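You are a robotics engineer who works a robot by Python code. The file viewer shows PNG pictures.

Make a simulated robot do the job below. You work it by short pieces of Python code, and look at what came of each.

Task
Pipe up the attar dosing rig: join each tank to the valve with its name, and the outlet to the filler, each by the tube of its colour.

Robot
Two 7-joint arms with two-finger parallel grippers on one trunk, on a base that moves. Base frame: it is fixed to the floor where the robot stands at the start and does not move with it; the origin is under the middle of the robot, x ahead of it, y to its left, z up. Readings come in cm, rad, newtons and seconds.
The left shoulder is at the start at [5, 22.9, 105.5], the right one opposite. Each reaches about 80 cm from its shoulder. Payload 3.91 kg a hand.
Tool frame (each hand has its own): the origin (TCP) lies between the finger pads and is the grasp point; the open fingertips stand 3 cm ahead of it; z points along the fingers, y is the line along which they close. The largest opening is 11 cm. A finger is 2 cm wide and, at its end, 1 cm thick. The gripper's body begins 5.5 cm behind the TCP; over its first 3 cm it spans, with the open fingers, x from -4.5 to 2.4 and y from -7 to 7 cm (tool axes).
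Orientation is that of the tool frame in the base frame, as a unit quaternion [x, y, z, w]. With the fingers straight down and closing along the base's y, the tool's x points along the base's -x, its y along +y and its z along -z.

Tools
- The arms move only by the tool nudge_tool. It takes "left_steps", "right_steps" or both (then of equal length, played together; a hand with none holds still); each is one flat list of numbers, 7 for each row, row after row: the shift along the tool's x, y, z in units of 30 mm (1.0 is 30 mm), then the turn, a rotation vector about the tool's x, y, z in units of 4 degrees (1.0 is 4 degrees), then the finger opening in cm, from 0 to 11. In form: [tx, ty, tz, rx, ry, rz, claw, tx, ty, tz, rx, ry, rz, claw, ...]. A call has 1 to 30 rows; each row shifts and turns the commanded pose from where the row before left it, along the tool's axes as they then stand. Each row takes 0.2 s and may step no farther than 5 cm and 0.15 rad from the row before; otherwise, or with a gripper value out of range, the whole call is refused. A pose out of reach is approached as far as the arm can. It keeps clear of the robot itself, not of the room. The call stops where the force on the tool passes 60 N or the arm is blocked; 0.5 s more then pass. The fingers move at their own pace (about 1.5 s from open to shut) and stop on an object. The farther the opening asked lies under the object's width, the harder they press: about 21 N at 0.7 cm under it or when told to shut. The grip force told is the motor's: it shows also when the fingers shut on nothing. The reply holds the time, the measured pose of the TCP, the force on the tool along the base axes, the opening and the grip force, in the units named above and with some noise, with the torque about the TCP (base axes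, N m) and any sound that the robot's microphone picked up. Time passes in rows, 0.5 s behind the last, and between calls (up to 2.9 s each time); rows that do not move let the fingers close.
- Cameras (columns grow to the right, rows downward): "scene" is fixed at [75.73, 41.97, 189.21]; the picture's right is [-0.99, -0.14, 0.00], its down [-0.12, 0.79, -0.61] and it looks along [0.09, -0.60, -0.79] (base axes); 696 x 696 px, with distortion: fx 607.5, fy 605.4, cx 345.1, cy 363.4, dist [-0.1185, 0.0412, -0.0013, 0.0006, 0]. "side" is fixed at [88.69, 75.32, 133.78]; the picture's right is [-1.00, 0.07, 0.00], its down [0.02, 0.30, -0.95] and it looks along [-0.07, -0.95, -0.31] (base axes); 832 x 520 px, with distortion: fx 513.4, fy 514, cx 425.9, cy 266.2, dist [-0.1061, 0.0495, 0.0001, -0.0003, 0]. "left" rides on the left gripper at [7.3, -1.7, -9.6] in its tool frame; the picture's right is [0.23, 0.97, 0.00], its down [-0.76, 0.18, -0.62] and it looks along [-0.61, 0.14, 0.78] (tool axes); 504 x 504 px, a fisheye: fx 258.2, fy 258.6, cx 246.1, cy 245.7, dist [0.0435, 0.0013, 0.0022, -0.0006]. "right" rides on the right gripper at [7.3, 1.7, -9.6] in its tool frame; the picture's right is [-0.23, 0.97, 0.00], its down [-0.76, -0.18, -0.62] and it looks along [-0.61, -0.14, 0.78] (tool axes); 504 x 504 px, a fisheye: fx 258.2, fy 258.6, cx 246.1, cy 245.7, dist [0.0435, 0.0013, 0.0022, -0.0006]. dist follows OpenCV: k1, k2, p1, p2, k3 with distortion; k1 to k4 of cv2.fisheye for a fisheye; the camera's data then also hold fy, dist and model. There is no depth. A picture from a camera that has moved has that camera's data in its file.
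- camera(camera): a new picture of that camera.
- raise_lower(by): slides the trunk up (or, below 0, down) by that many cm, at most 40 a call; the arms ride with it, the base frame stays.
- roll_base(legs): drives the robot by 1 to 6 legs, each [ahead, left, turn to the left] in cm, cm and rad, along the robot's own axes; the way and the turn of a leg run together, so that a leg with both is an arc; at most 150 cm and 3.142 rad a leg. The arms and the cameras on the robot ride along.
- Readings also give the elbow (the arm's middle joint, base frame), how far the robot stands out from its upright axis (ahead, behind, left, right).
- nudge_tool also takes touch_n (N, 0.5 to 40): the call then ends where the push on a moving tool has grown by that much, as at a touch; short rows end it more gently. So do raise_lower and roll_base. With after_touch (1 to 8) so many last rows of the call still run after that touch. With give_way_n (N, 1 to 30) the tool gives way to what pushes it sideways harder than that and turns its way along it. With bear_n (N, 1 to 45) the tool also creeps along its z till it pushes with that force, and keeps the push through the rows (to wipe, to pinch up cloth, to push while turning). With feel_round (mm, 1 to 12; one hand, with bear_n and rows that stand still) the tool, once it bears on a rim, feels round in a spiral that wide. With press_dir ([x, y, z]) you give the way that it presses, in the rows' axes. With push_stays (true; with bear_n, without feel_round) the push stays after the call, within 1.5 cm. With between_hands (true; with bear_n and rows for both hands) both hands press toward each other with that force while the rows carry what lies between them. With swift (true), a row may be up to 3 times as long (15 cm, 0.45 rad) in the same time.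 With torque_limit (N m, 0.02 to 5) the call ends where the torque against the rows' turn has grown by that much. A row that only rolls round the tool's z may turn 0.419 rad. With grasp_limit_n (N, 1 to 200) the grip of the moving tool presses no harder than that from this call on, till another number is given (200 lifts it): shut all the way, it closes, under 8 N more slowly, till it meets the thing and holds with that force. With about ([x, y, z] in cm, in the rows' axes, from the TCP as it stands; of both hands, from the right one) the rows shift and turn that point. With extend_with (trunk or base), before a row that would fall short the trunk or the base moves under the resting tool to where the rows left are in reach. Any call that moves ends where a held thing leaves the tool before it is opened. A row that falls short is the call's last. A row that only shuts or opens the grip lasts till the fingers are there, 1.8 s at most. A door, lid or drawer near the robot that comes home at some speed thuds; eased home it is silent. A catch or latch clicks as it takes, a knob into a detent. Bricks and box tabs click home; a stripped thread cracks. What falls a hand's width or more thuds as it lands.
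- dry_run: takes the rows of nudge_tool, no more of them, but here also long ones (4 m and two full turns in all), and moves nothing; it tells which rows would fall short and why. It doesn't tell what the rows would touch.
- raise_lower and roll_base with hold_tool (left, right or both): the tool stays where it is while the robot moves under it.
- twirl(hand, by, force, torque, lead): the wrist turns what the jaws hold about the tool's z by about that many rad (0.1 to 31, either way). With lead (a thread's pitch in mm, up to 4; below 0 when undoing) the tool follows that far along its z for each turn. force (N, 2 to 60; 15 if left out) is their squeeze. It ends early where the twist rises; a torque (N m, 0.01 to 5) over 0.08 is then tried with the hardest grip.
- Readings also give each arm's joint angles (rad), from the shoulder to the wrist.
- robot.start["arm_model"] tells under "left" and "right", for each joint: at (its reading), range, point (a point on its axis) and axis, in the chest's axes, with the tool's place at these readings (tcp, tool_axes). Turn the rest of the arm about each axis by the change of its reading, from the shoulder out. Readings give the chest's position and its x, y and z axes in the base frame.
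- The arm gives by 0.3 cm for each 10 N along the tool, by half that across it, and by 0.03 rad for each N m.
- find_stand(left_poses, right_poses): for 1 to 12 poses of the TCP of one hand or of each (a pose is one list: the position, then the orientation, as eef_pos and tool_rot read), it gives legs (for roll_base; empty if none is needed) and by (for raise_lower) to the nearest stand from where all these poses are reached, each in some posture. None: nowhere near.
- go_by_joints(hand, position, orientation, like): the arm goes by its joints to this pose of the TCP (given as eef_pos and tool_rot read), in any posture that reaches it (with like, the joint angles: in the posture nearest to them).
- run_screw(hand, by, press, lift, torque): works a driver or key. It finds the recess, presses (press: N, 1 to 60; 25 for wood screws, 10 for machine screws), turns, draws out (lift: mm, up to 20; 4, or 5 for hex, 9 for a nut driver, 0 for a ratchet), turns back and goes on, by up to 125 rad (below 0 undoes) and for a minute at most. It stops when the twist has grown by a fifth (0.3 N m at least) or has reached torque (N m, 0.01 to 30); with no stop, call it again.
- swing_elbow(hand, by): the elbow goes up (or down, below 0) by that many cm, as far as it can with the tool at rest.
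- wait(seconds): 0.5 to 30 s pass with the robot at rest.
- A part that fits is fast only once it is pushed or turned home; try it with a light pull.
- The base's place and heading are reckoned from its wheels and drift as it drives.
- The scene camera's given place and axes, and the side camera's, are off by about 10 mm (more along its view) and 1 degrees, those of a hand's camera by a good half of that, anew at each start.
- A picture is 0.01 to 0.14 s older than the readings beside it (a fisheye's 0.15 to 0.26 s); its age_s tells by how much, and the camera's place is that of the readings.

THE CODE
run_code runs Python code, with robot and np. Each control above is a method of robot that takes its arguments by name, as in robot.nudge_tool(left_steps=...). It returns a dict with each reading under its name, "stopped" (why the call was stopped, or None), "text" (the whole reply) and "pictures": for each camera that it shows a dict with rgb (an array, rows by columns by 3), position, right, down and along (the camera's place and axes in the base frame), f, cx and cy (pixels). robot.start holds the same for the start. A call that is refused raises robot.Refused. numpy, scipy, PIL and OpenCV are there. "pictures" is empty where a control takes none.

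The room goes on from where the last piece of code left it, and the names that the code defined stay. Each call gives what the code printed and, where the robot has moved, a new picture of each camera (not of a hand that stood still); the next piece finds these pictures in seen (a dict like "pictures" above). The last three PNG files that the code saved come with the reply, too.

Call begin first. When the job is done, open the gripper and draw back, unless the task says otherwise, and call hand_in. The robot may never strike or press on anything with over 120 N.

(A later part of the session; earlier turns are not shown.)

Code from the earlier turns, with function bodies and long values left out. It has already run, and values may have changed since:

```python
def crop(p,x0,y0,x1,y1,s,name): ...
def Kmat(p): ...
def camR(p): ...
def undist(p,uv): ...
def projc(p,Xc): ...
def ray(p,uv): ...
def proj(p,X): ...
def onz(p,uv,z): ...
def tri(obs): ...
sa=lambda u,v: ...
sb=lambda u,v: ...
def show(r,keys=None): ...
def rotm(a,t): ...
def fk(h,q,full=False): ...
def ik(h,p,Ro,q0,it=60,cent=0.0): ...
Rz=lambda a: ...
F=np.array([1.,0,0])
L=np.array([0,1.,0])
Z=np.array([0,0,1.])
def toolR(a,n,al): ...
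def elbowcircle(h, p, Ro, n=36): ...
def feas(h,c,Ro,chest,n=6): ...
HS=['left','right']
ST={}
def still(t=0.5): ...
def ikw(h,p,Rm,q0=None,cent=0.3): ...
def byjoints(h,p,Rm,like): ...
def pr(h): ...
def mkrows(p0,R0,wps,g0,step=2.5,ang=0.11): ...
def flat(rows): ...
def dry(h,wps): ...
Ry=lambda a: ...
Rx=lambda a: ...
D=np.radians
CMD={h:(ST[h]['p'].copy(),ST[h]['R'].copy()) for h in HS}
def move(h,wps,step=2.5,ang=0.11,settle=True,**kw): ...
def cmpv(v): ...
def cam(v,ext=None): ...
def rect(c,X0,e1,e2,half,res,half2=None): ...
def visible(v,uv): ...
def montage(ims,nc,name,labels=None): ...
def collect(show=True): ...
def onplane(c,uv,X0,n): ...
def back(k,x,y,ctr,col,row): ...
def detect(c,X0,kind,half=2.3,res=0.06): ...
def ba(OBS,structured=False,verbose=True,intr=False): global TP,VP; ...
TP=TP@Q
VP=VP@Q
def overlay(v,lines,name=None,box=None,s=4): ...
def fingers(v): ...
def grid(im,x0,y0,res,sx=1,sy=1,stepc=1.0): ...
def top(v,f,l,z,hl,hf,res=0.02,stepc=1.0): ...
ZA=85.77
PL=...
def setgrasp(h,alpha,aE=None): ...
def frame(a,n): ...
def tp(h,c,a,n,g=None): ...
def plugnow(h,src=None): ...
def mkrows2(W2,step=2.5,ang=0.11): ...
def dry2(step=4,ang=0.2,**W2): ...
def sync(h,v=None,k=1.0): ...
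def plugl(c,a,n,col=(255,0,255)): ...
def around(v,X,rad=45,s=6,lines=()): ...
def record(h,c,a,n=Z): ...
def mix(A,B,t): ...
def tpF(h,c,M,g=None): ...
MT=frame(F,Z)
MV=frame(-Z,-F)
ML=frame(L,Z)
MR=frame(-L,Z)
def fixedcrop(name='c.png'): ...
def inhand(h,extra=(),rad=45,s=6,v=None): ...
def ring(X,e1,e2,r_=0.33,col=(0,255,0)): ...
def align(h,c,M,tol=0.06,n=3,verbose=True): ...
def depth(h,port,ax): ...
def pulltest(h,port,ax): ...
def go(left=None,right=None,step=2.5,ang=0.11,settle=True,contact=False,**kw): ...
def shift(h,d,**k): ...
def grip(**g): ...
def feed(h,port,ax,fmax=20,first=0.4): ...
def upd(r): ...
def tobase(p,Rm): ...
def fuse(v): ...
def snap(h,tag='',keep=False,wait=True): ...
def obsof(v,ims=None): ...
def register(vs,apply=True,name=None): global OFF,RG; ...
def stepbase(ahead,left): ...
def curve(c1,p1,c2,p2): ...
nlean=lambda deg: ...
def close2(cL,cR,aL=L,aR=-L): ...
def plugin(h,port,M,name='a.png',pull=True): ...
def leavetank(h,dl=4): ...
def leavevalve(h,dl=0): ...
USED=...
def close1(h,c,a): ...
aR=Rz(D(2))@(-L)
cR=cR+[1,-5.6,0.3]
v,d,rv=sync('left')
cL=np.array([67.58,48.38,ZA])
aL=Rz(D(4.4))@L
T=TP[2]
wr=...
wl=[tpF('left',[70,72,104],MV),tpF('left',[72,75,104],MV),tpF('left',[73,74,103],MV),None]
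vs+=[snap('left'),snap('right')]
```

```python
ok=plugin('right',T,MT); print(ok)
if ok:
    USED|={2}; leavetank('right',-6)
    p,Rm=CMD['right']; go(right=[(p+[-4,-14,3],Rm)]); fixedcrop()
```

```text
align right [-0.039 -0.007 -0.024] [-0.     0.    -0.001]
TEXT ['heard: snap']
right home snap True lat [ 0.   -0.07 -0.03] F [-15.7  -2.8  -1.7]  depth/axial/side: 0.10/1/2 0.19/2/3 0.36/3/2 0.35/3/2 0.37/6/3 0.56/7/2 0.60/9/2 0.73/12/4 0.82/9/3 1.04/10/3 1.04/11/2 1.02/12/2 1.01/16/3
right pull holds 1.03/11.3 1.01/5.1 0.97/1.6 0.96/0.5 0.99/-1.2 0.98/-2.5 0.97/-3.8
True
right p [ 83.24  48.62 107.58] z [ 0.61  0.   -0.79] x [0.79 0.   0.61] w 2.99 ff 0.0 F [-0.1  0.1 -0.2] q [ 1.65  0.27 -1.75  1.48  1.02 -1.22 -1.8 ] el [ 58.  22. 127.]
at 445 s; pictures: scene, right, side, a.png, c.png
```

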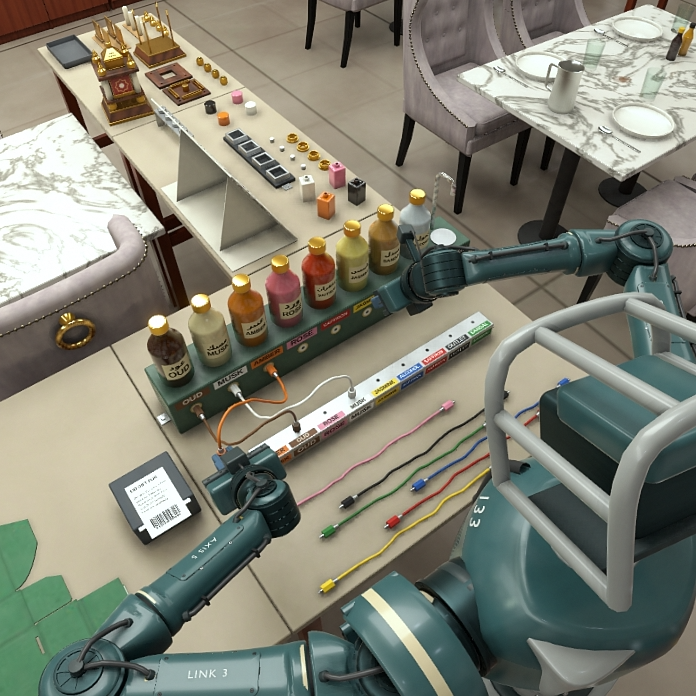

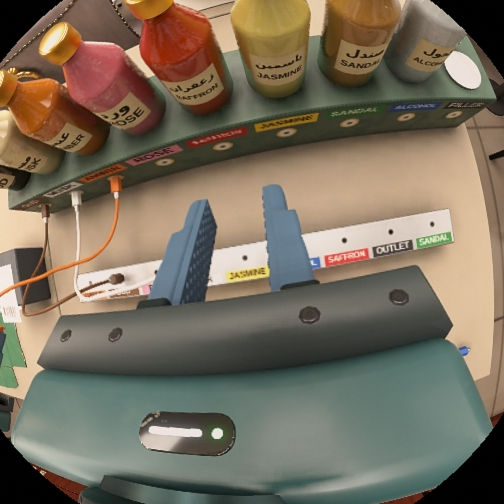

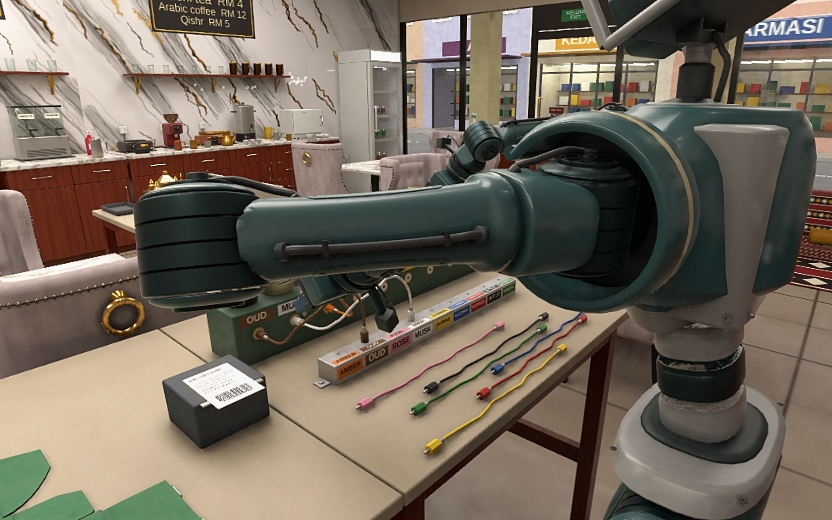

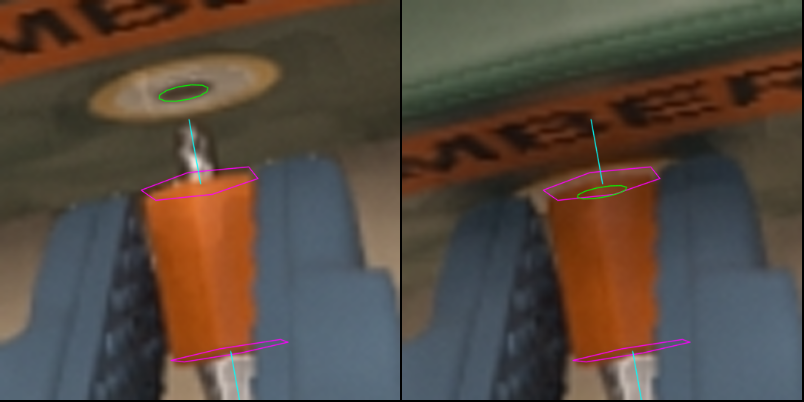

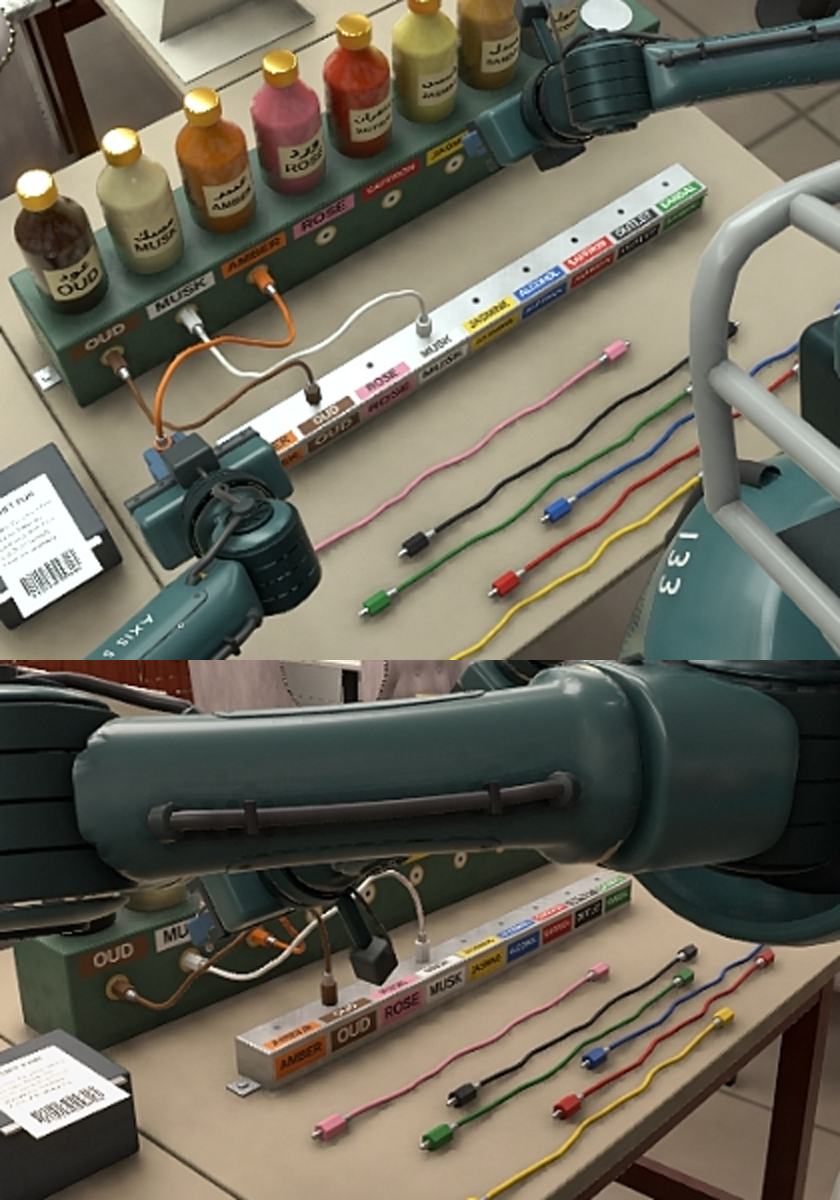

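```python
V=VP[0]
w=[tpF('left',V+[-7,4,10],MV),tpF('left',V+[-6,0,5],MV),tpF('left',V+[-3.5,0,3],MV),tpF('left',V+[0,0,2.9],MV)]
print(dry2(left=w))
r=go(left=w,step=0.8,touch_n=3); pr('left')
montage([inhand('left',[ring(V,L,F)],rad=80,s=3)],1,'a.png')
```

```text
6 rows: every row is in reach
left p [74.77 64.56 93.53] z [ 0.82 -0.01 -0.57] x [-0.57 -0.   -0.82] w 1.47 ff 21.3 F [-0.2  0.3 -0.4] q [ 1.35  0.65 -1.97  1.97  0.14 -1.26  1.86] el [ 55.  92. 117.]
at 454 s; pictures: scene, left, side, a.png
```

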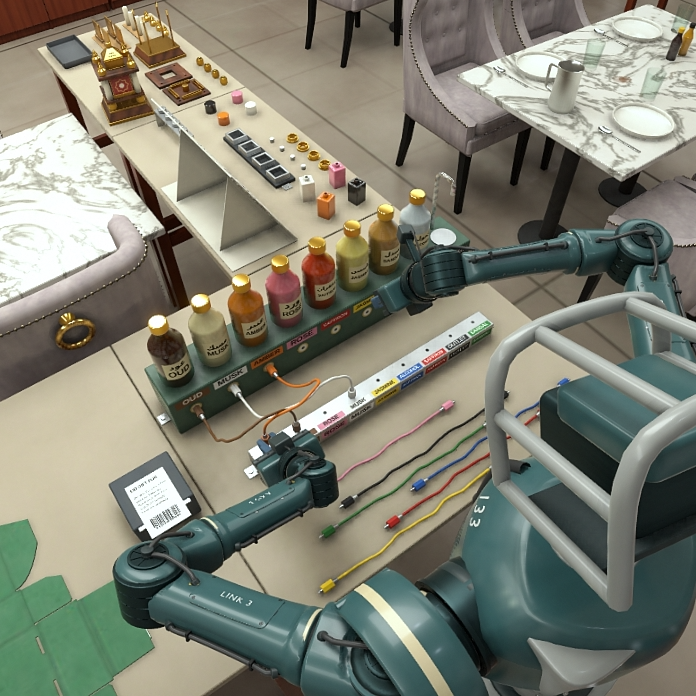

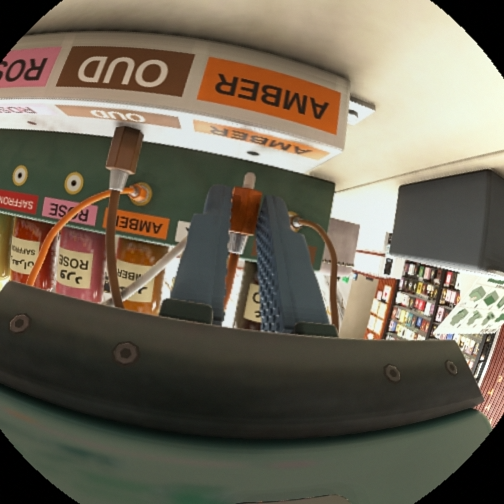

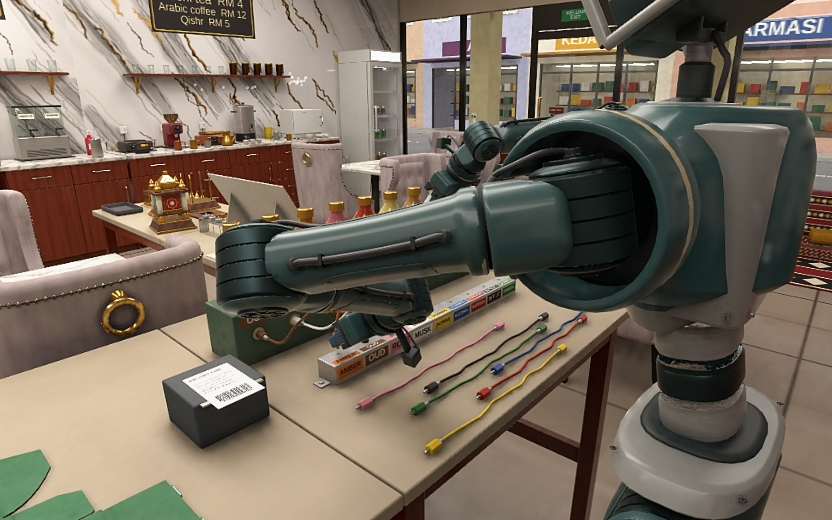

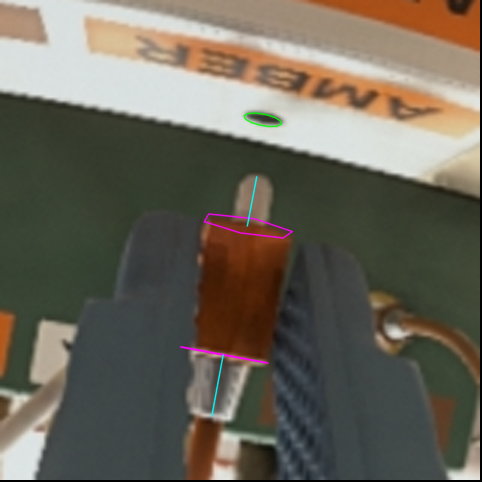

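```python
ok=plugin('left',V,MV); print(ok)
if ok:
    USED|={9}; leavevalve('left',6); fixedcrop()
```

```text
align left [ 0.169 -0.055 -0.019] [0.002 0.003 0.   ]
 align left [-0.166  0.058 -0.036] [0.001 0.004 0.   ]
 align left [ 0.059 -0.047  0.117] [-0.005 -0.002  0.   ]
TEXT ['heard: snap']
left home snap True lat [ 0.09 -0.05  0.  ] F [-1.5  2.  13.2]  depth/axial/side: 0.02/-0/1 0.08/1/2 0.21/3/1 0.25/4/1 0.30/6/1 0.50/8/1 0.52/8/1 0.54/10/0 0.57/11/1 0.88/8/1 1.02/10/1 0.97/13/3
left pull holds 1.01/7.2 1.00/3.6 1.00/0.6 1.00/-2.2 1.00/-3.3
True
left p [ 64.8   70.59 101.8 ] z [ 0.82 -0.01 -0.58] x [-0.58 -0.   -0.82] w 2.96 ff 0.0 F [-0.1  0.1  0.2] q [ 1.51  1.   -2.01  2.5   0.18 -1.42  1.79] el [ 48. 100. 121.]
at 489 s; pictures: scene, left, side, a.png, c.png
```

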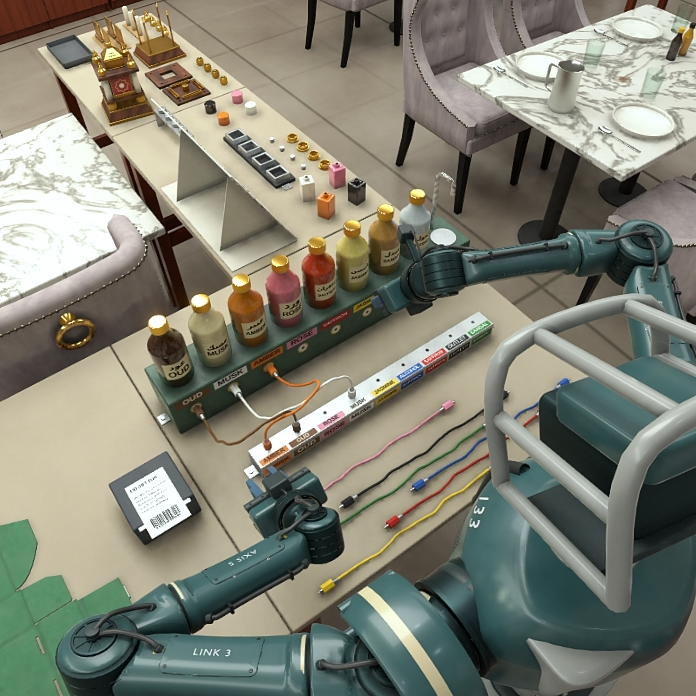

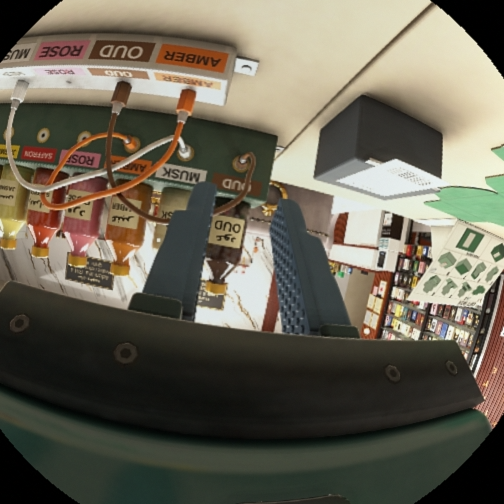

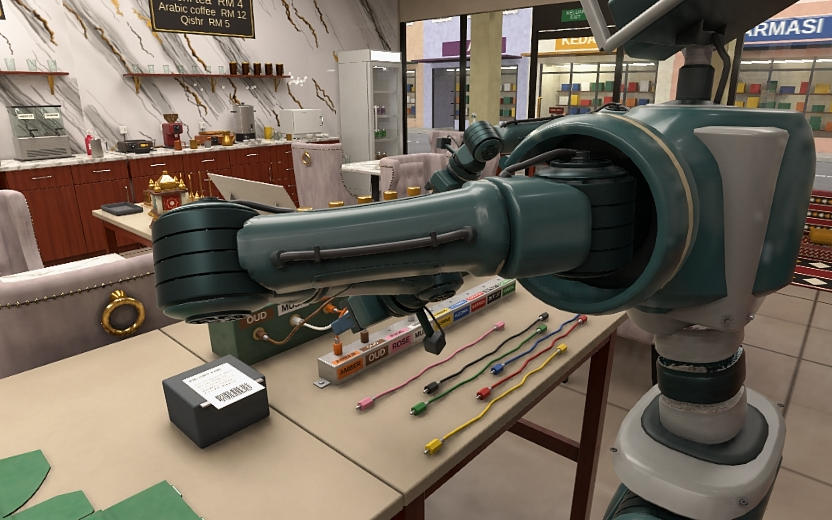

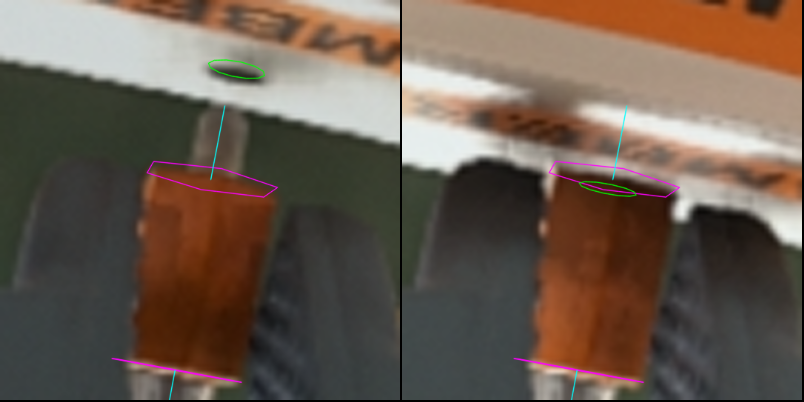

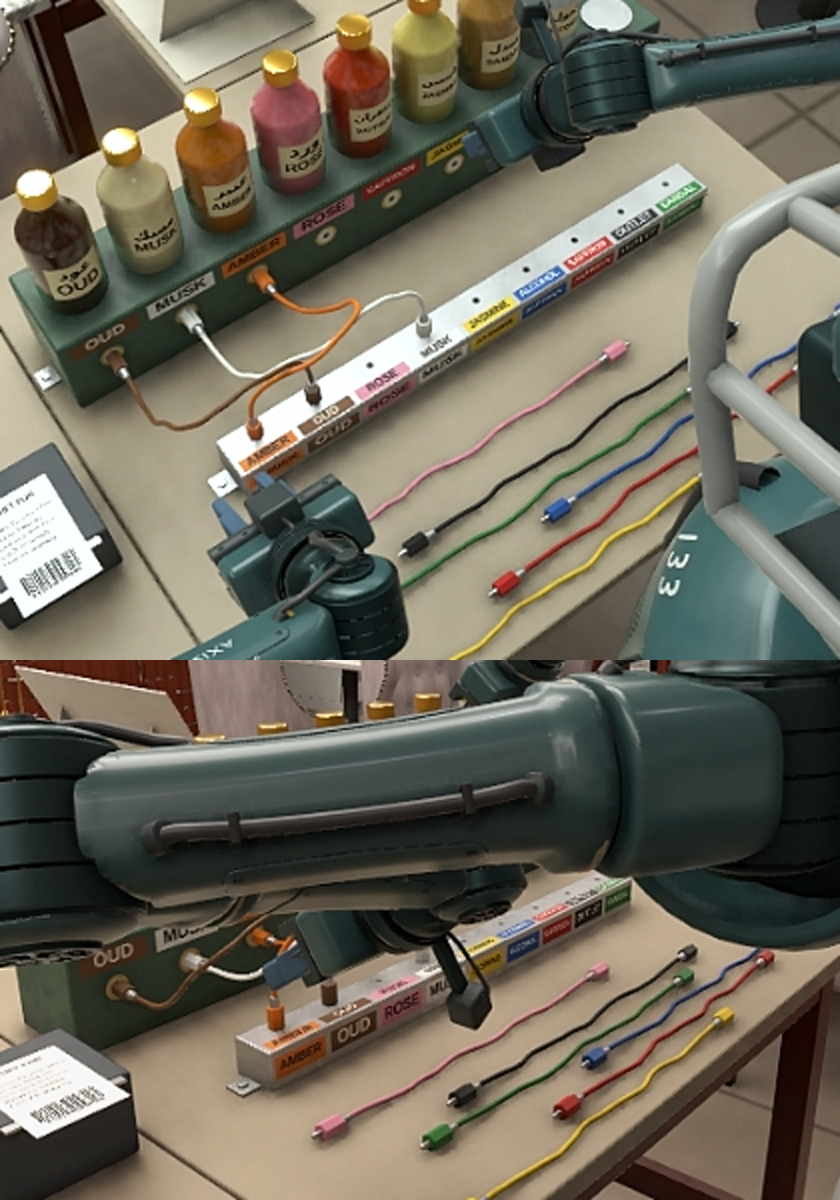

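```python
def look2(cL,cR,name='a.png'):
    ims=[]
    for h,c in (('left',cL),('right',cR)):
        v,d,rv=sync(h); pr(h); ims.append(top(v,c[0],c[1],ZA,3.2,3.2,0.0125))
    montage(ims,2,name)
setgrasp('left',55); setgrasp('right',52)
cL=np.r_[PL['pink'][0],ZA]; cR=np.r_[PL['pink'][1],ZA]
wl=[tpF('left',[66,70,101],mix(MV,ML,0.5),2.4),tp('left',cL+[0,0,9],L,Z),tp('left',cL+[0,0,2],L,Z)]
wr=[tpF('right',[69,30,104],mix(MT,MR,0.5),2.4),tp('right',cR+[0,0,9],-L,Z),tp('right',cR+[0,0,2],-L,Z)]
t=dry2(left=wl,right=wr); print(t)
if 'every row' in t:
    go(left=wl,right=wr,step=2.0,ang=0.11); look2(cL,cR)
```

```text
14 rows: every row is in reach
left p [65.48 67.48 90.39] z [ 0.    0.57 -0.82] x [-0.    0.82  0.57] w 2.4 ff 0.1 F [0.1 0.3 0.1] q [ 1.59  0.26 -2.19  1.65  1.45 -1.56 -0.12] el [ 60.  80. 123.]
right p [65.55 30.59 89.96] z [ 0.01 -0.62 -0.79] x [-0.01 -0.79  0.62] w 2.33 ff 0.0 F [-0.2 -0.  -0.3] q [ 1.49  0.39 -2.09  1.67  1.26 -1.68 -0.21] el [ 57.  18. 120.]
at 496 s; pictures: scene, right, left, side, a.png
```

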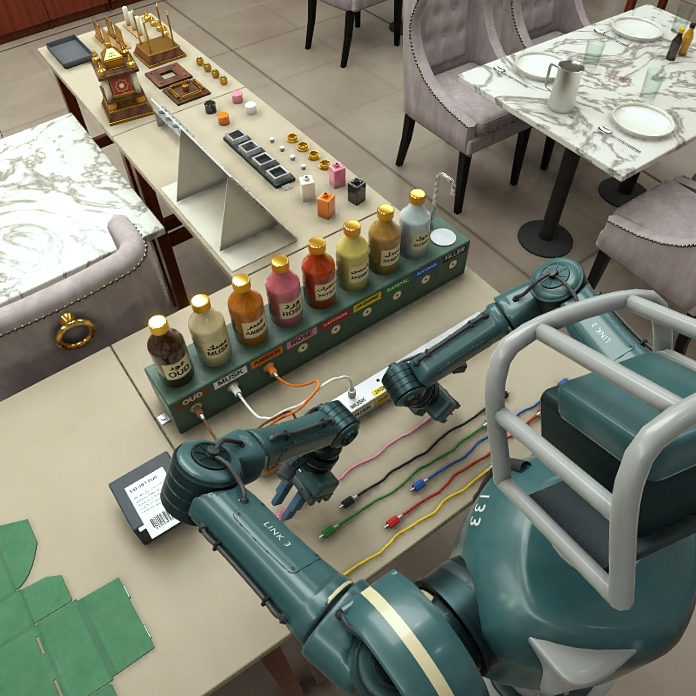

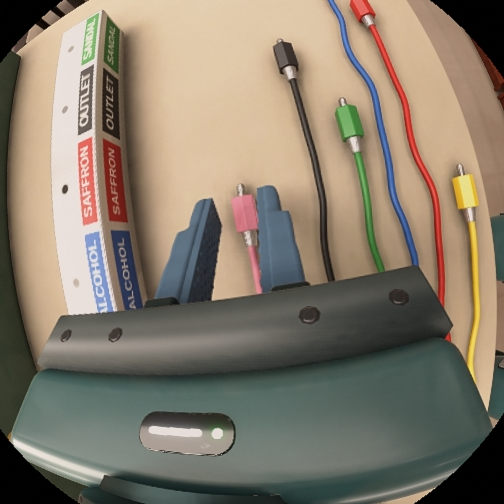

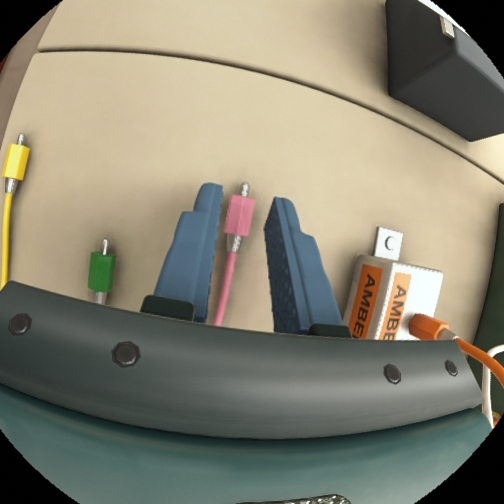

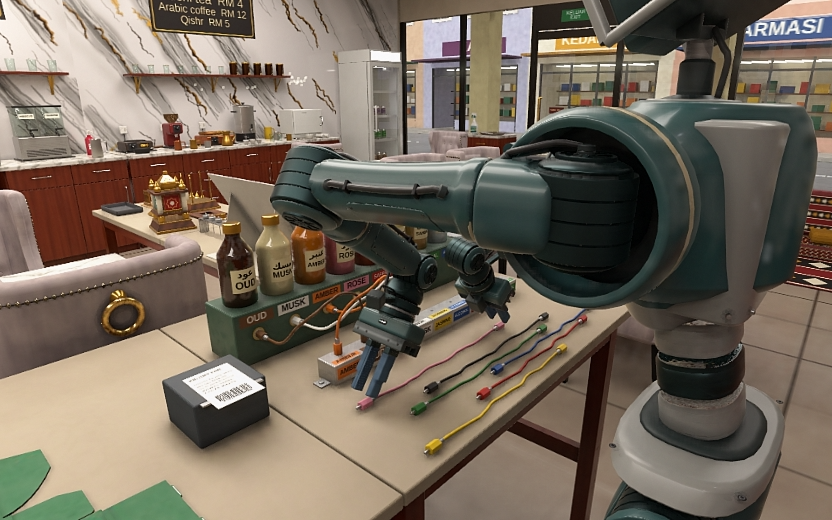

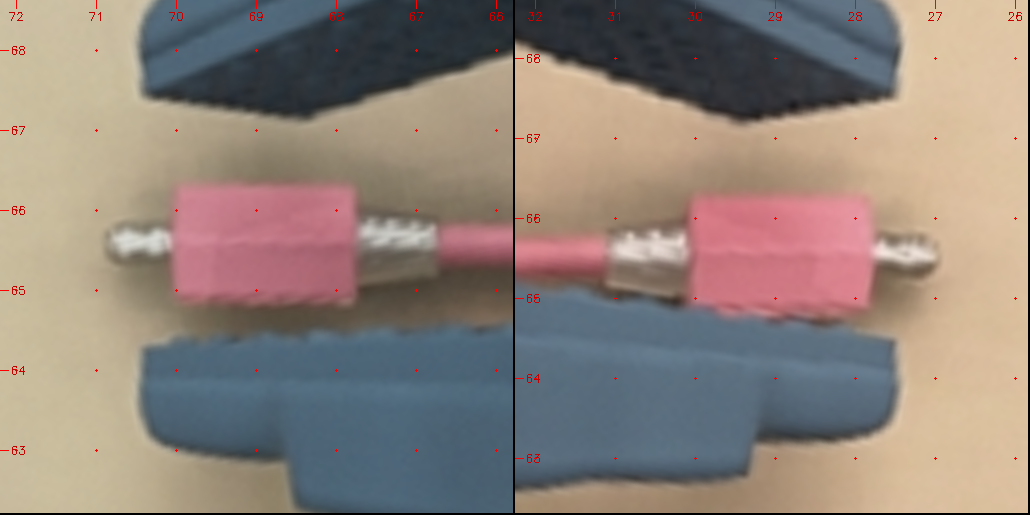

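```python
def pick2(cL,cR,aL=L,aR=-L):
    r=go(left=[tp('left',cL+Z*0.7,aL,Z)],right=[tp('right',cR+Z*0.7,aR,Z)],step=0.4,touch_n=4); assert not r['bad']
    for h in HS: sync(h)
    close2(cL,cR,aL,aR)
def lift2(cL,cR,MLf,MRf,eL,eR,back=0):
    eL=np.array(eL,float); eR=np.array(eR,float)
    def path(c,M0,M1,e,sg):
        m=c+[2+back,-sg*3.5,15]
        return [tpF_(c+[0,-sg*0.3,2.5],M0),tpF_(c+[back*0.5,-sg*0.5,5],M0),tpF_(c+[1+back,-sg*1.6,10],mix(M0,M1,0.3)),tpF_(m,mix(M0,M1,0.6)),tpF_((m+e)/2,mix(M0,M1,0.85)),tpF_(e,M1)]
    tpF_=lambda c,M:tpF('left',c,M); wl=path(cL,ML,MLf,eL,1)
    tpF_=lambda c,M:tpF('right',c,M); wr=path(cR,MR,MRf,eR,-1)
    t=dry2(left=wl,right=wr); print(t); assert 'every row' in t
    r=go(left=wl,right=wr,step=1.5,ang=0.09); pr('left'); pr('right'); return r
cL=np.array([65.57,68.9,ZA]); cR=np.array([65.52,28.94,ZA])
pick2(cL,cR)
lift2(cL,cR,MV,MT,[70,65,104],[74,39,106])
vs=[snap('left'),snap('right')]; register(vs)
T=TP[3]
wr=[tpF('right',T+[-10,-3,15],MT),tpF('right',T+[-5.5,0,10],MT),tpF('right',T+[-4.2,0,3],MT),tpF('right',T+[-3.3,0,0],MT)]
wl=[tpF('left',[71,66,105],MV),tpF('left',[72,66,105],MV),tpF('left',[72,64.5,103.5],MV),tpF('left',[72,64,103],MV)]
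print(dry2(left=wl,right=wr))
r=go(left=wl[:2],right=wr[:2],step=1.5)
r=go(left=wl[2:],right=wr[2:],step=0.8,touch_n=3); pr('left'); pr('right')
montage([inhand('left'),inhand('right',[ring(T,L,Z)])],2,'a.png')
```

```text
F [-0.127  0.072  0.22 ] [-0.007 -0.049  0.13 ]
left grasp [-0.019  0.     2.861] [0.821 0.    0.571]
right grasp [-0.112  0.     2.924] [0.787 0.    0.617]
w 1.49 1.49 F [-0.198 -0.013  0.17 ] [-0.112  0.199  0.1  ]
15 rows: every row is in reach
left p [ 67.71  65.02 105.67] z [ 0.82 -0.   -0.57] x [-0.57  0.   -0.82] w 1.49 ff 21.0 F [-0.2  0.1 -0.5] q [ 1.59  0.76 -1.9   2.4   0.39 -1.52  1.82] el [ 53.  94. 124.]
right p [ 72.34  38.88 108.5 ] z [ 0.61  0.   -0.79] x [ 0.79 -0.    0.61] w 1.49 ff 21.1 F [ 0.3 -0.  -0. ] q [ 1.98  0.62 -2.04  2.09  1.05 -1.15 -1.53] el [ 52.  12. 133.]
register n [1, 3] shift [ 0.09  -0.113 -0.   ] yaw -0.0006 rms 0.02 max 0.03
8 rows: every row is in reach
left p [ 69.58  64.04 104.69] z [ 0.82 -0.   -0.57] x [-0.57  0.   -0.82] w 1.49 ff 21.1 F [ 0.2 -0.3  0. ] q [ 1.57  0.71 -1.91  2.3   0.38 -1.48  1.81] el [ 54.  93. 123.]
right p [86.81 46.46 93.36] z [ 0.62  0.   -0.79] x [ 0.79 -0.    0.62] w 1.49 ff 21.3 F [-0.3  0.1 -0.3] q [ 1.55  0.15 -2.09  1.19  0.99 -0.83 -1.7 ] el [ 59.  26. 122.]
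at 521 s; pictures: scene, right, left, side, a.png
```

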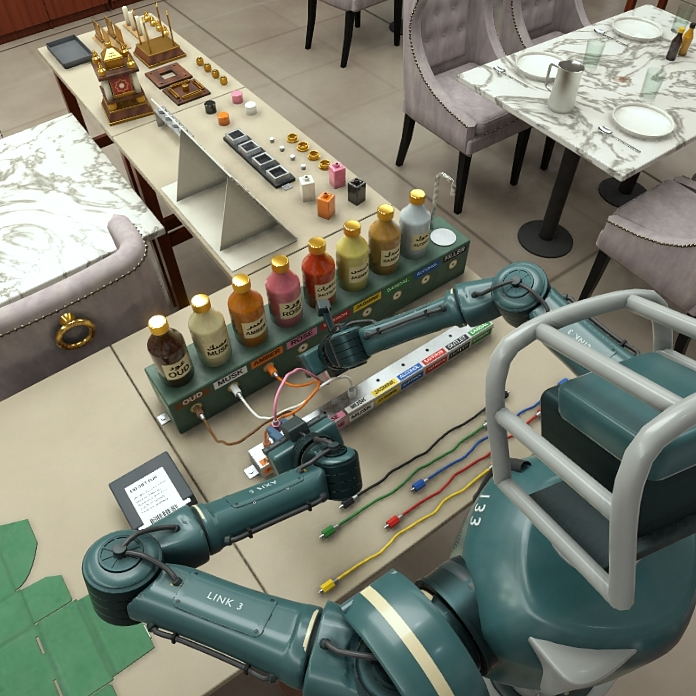

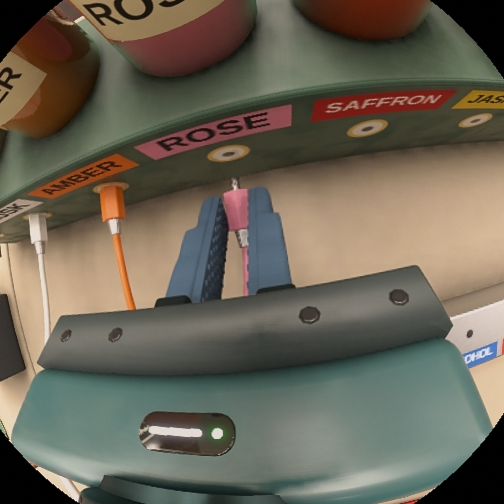

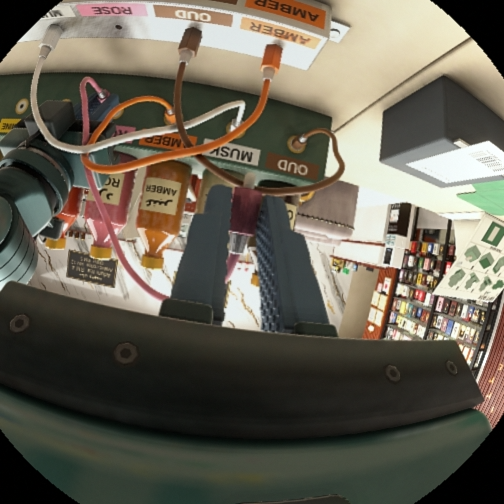

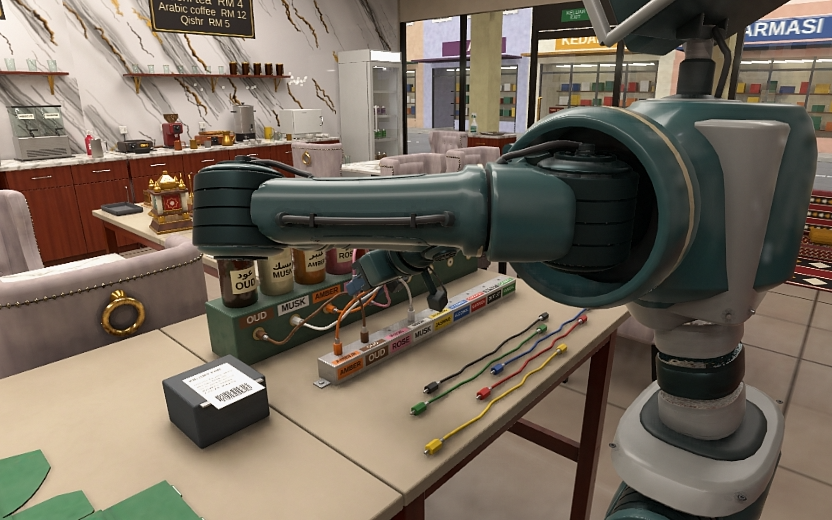

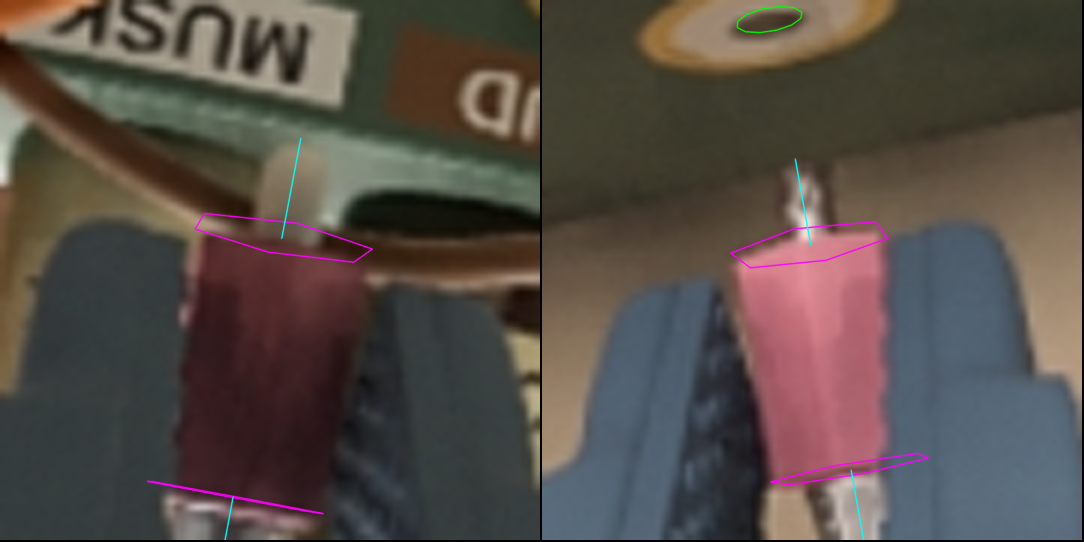

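```python
register([snap('left'),snap('right')]+vs)
ok=plugin('right',T,MT,'b.png'); print(ok)
if ok:
    USED|={3}
    if leavetank('right',-6):
        p,Rm=CMD['right']; go(right=[(p+[-4,-12,3],Rm)])
        V=VP[2]
        w=[tpF('left',V+[-7,6,11],MV),tpF('left',V+[-6.5,0,5],MV),tpF('left',V+[-3.5,0,3],MV),tpF('left',V+[0,0,2.9],MV)]
        print(dry2(left=w))
        r=go(left=w,step=0.8,touch_n=3); pr('left')
        montage([inhand('left',[ring(V,L,F)],rad=80,s=3)],1,'a.png'); fixedcrop()
```

```text
register n [1, 2, 1, 3] shift [-0.043  0.018  0.001] yaw 0.0002 rms 0.04 max 0.08
 align right [ 0.044  0.016 -0.002] [-0.     0.001 -0.001]
TEXT ['heard: snap']
right home snap True lat [0.   0.08 0.02] F [-16.8  -0.6   0.5]  depth/axial/side: 0.09/1/2 0.15/2/2 0.31/3/2 0.32/6/1 0.45/7/1 0.56/9/1 0.59/11/2 0.78/11/1 0.84/9/0 1.05/10/0 1.05/12/0 1.07/17/1
right pull holds 1.05/12.1 1.04/4.8 0.99/1.9 0.97/-1.5 0.97/-2.0 0.94/-4.7
True
right p [ 83.09  40.52 107.6 ] z [ 0.62  0.   -0.79] x [0.79 0.   0.62] w 2.96 ff 0.2 F [-0.2  0.3  0.1] q [ 1.87  0.45 -2.02  1.62  1.15 -0.99 -1.79] el [ 55.  17. 131.]
7 rows: every row is in reach
left p [74.79 51.38 93.66] z [ 0.82  0.   -0.57] x [-0.57  0.   -0.82] w 1.49 ff 21.4 F [-0.3 -0.2 -0.4] q [ 1.33  0.22 -1.94  1.72  0.27 -1.4   1.9 ] el [ 59.  79. 116.]
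at 569 s; pictures: scene, right, left, side, b.png, a.png, c.png
```

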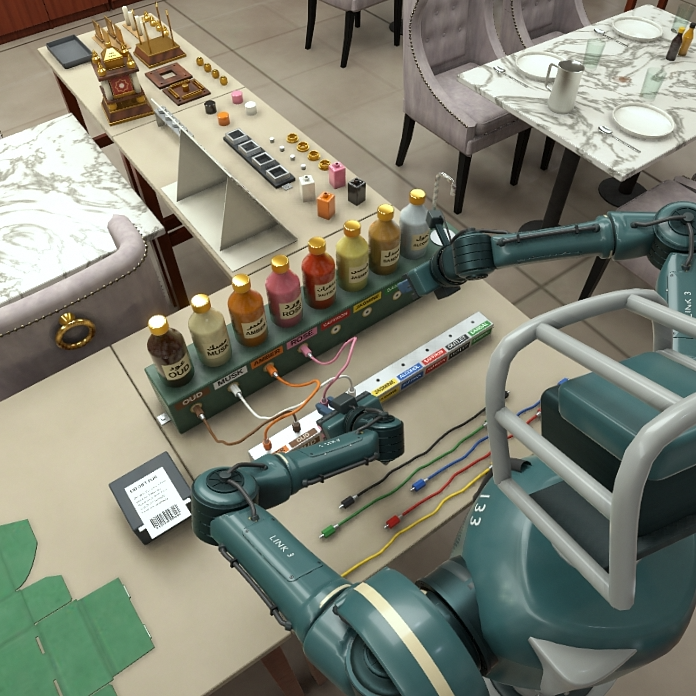

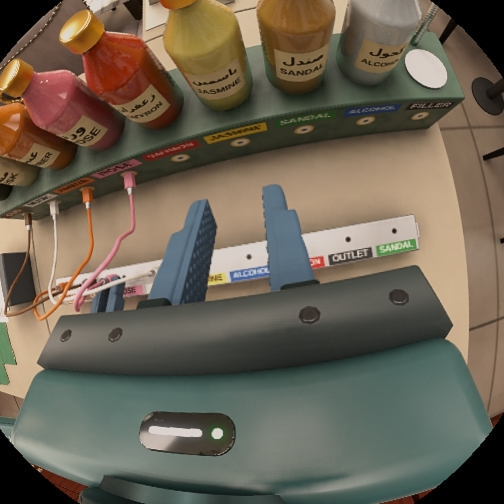

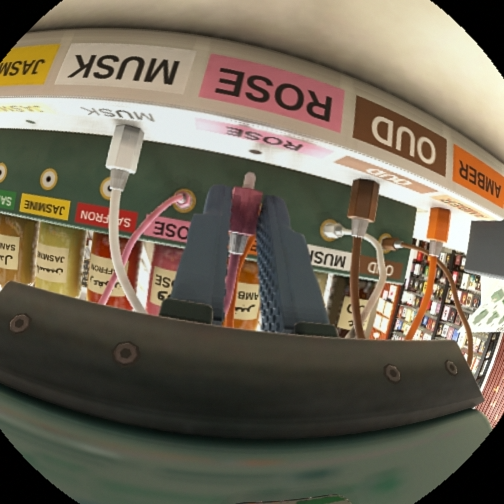

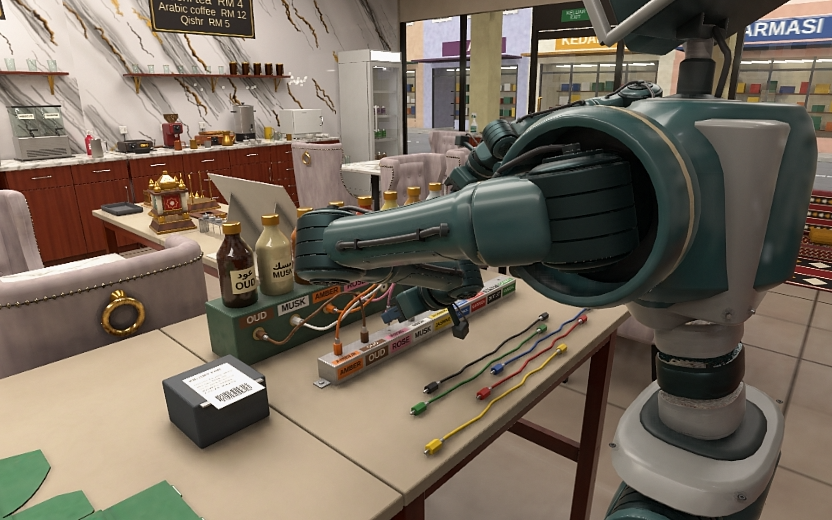

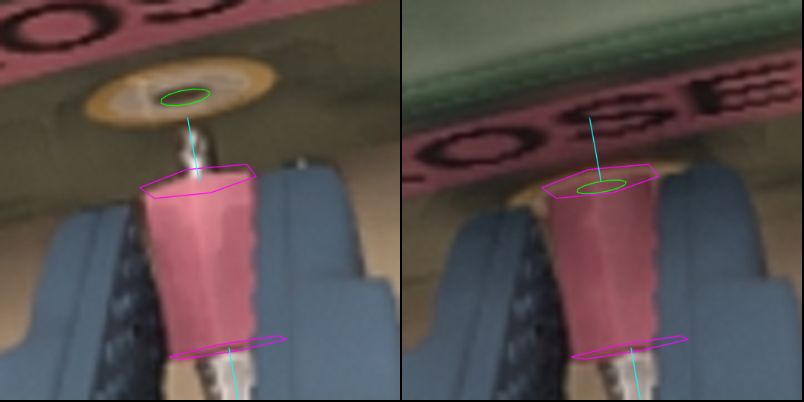

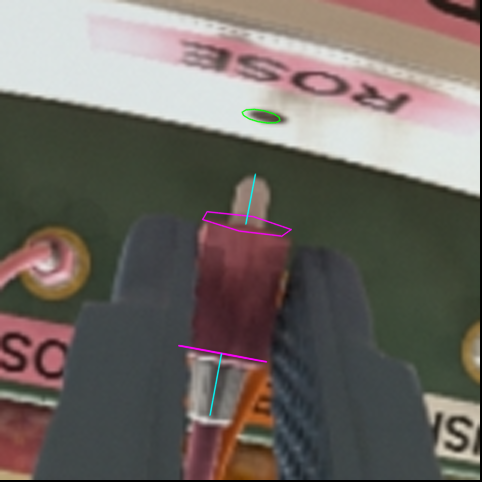

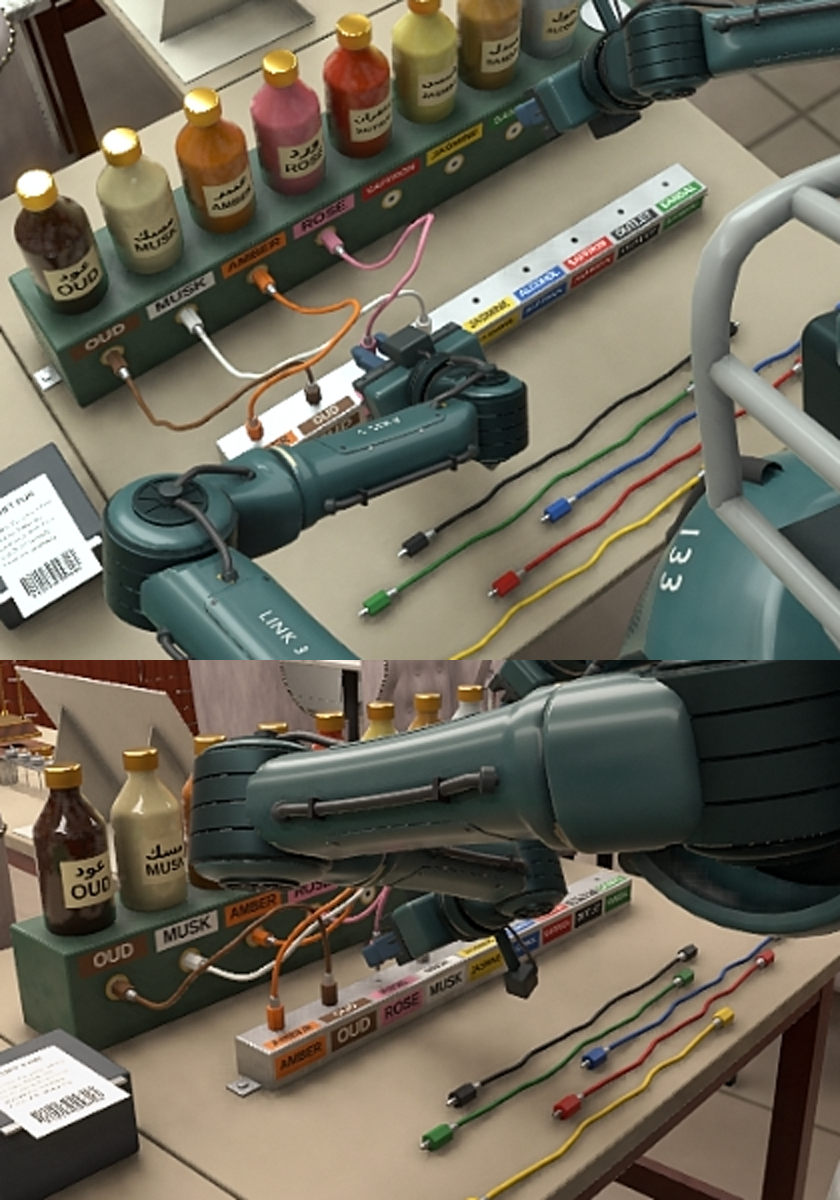

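```python
ok=plugin('left',V+[0,0.08,0],MV); print(ok)
if ok:
    USED|={11}; leavevalve('left',6); fixedcrop()
```

```text
align left [-0.061 -0.087  0.037] [0.001 0.    0.   ]
 align left [-0.038 -0.007 -0.078] [ 0.    -0.001  0.   ]
TEXT ['heard: snap']
left home snap True lat [0.04 0.04 0.  ] F [-2.   2.1 15. ]  depth/axial/side: 0.07/0/1 0.16/1/1 0.31/3/2 0.31/5/3 0.42/5/1 0.45/7/2 0.57/8/2 0.60/9/2 0.57/11/3 0.83/9/2 1.01/9/2 1.07/11/3 1.07/15/3
left pull holds 1.07/10.9 1.12/4.8 1.09/2.2 1.05/0.4 1.04/-1.4 1.08/-3.2
True
left p [ 64.69  57.4  101.63] z [ 0.82 -0.   -0.57] x [-0.57 -0.   -0.82] w 2.98 ff 0.0 F [-0.2  0.3  0.1] q [ 1.44  0.43 -1.9   2.29  0.34 -1.74  1.96] el [ 58.  85. 119.]
at 606 s; pictures: scene, left, side, a.png, c.png
```

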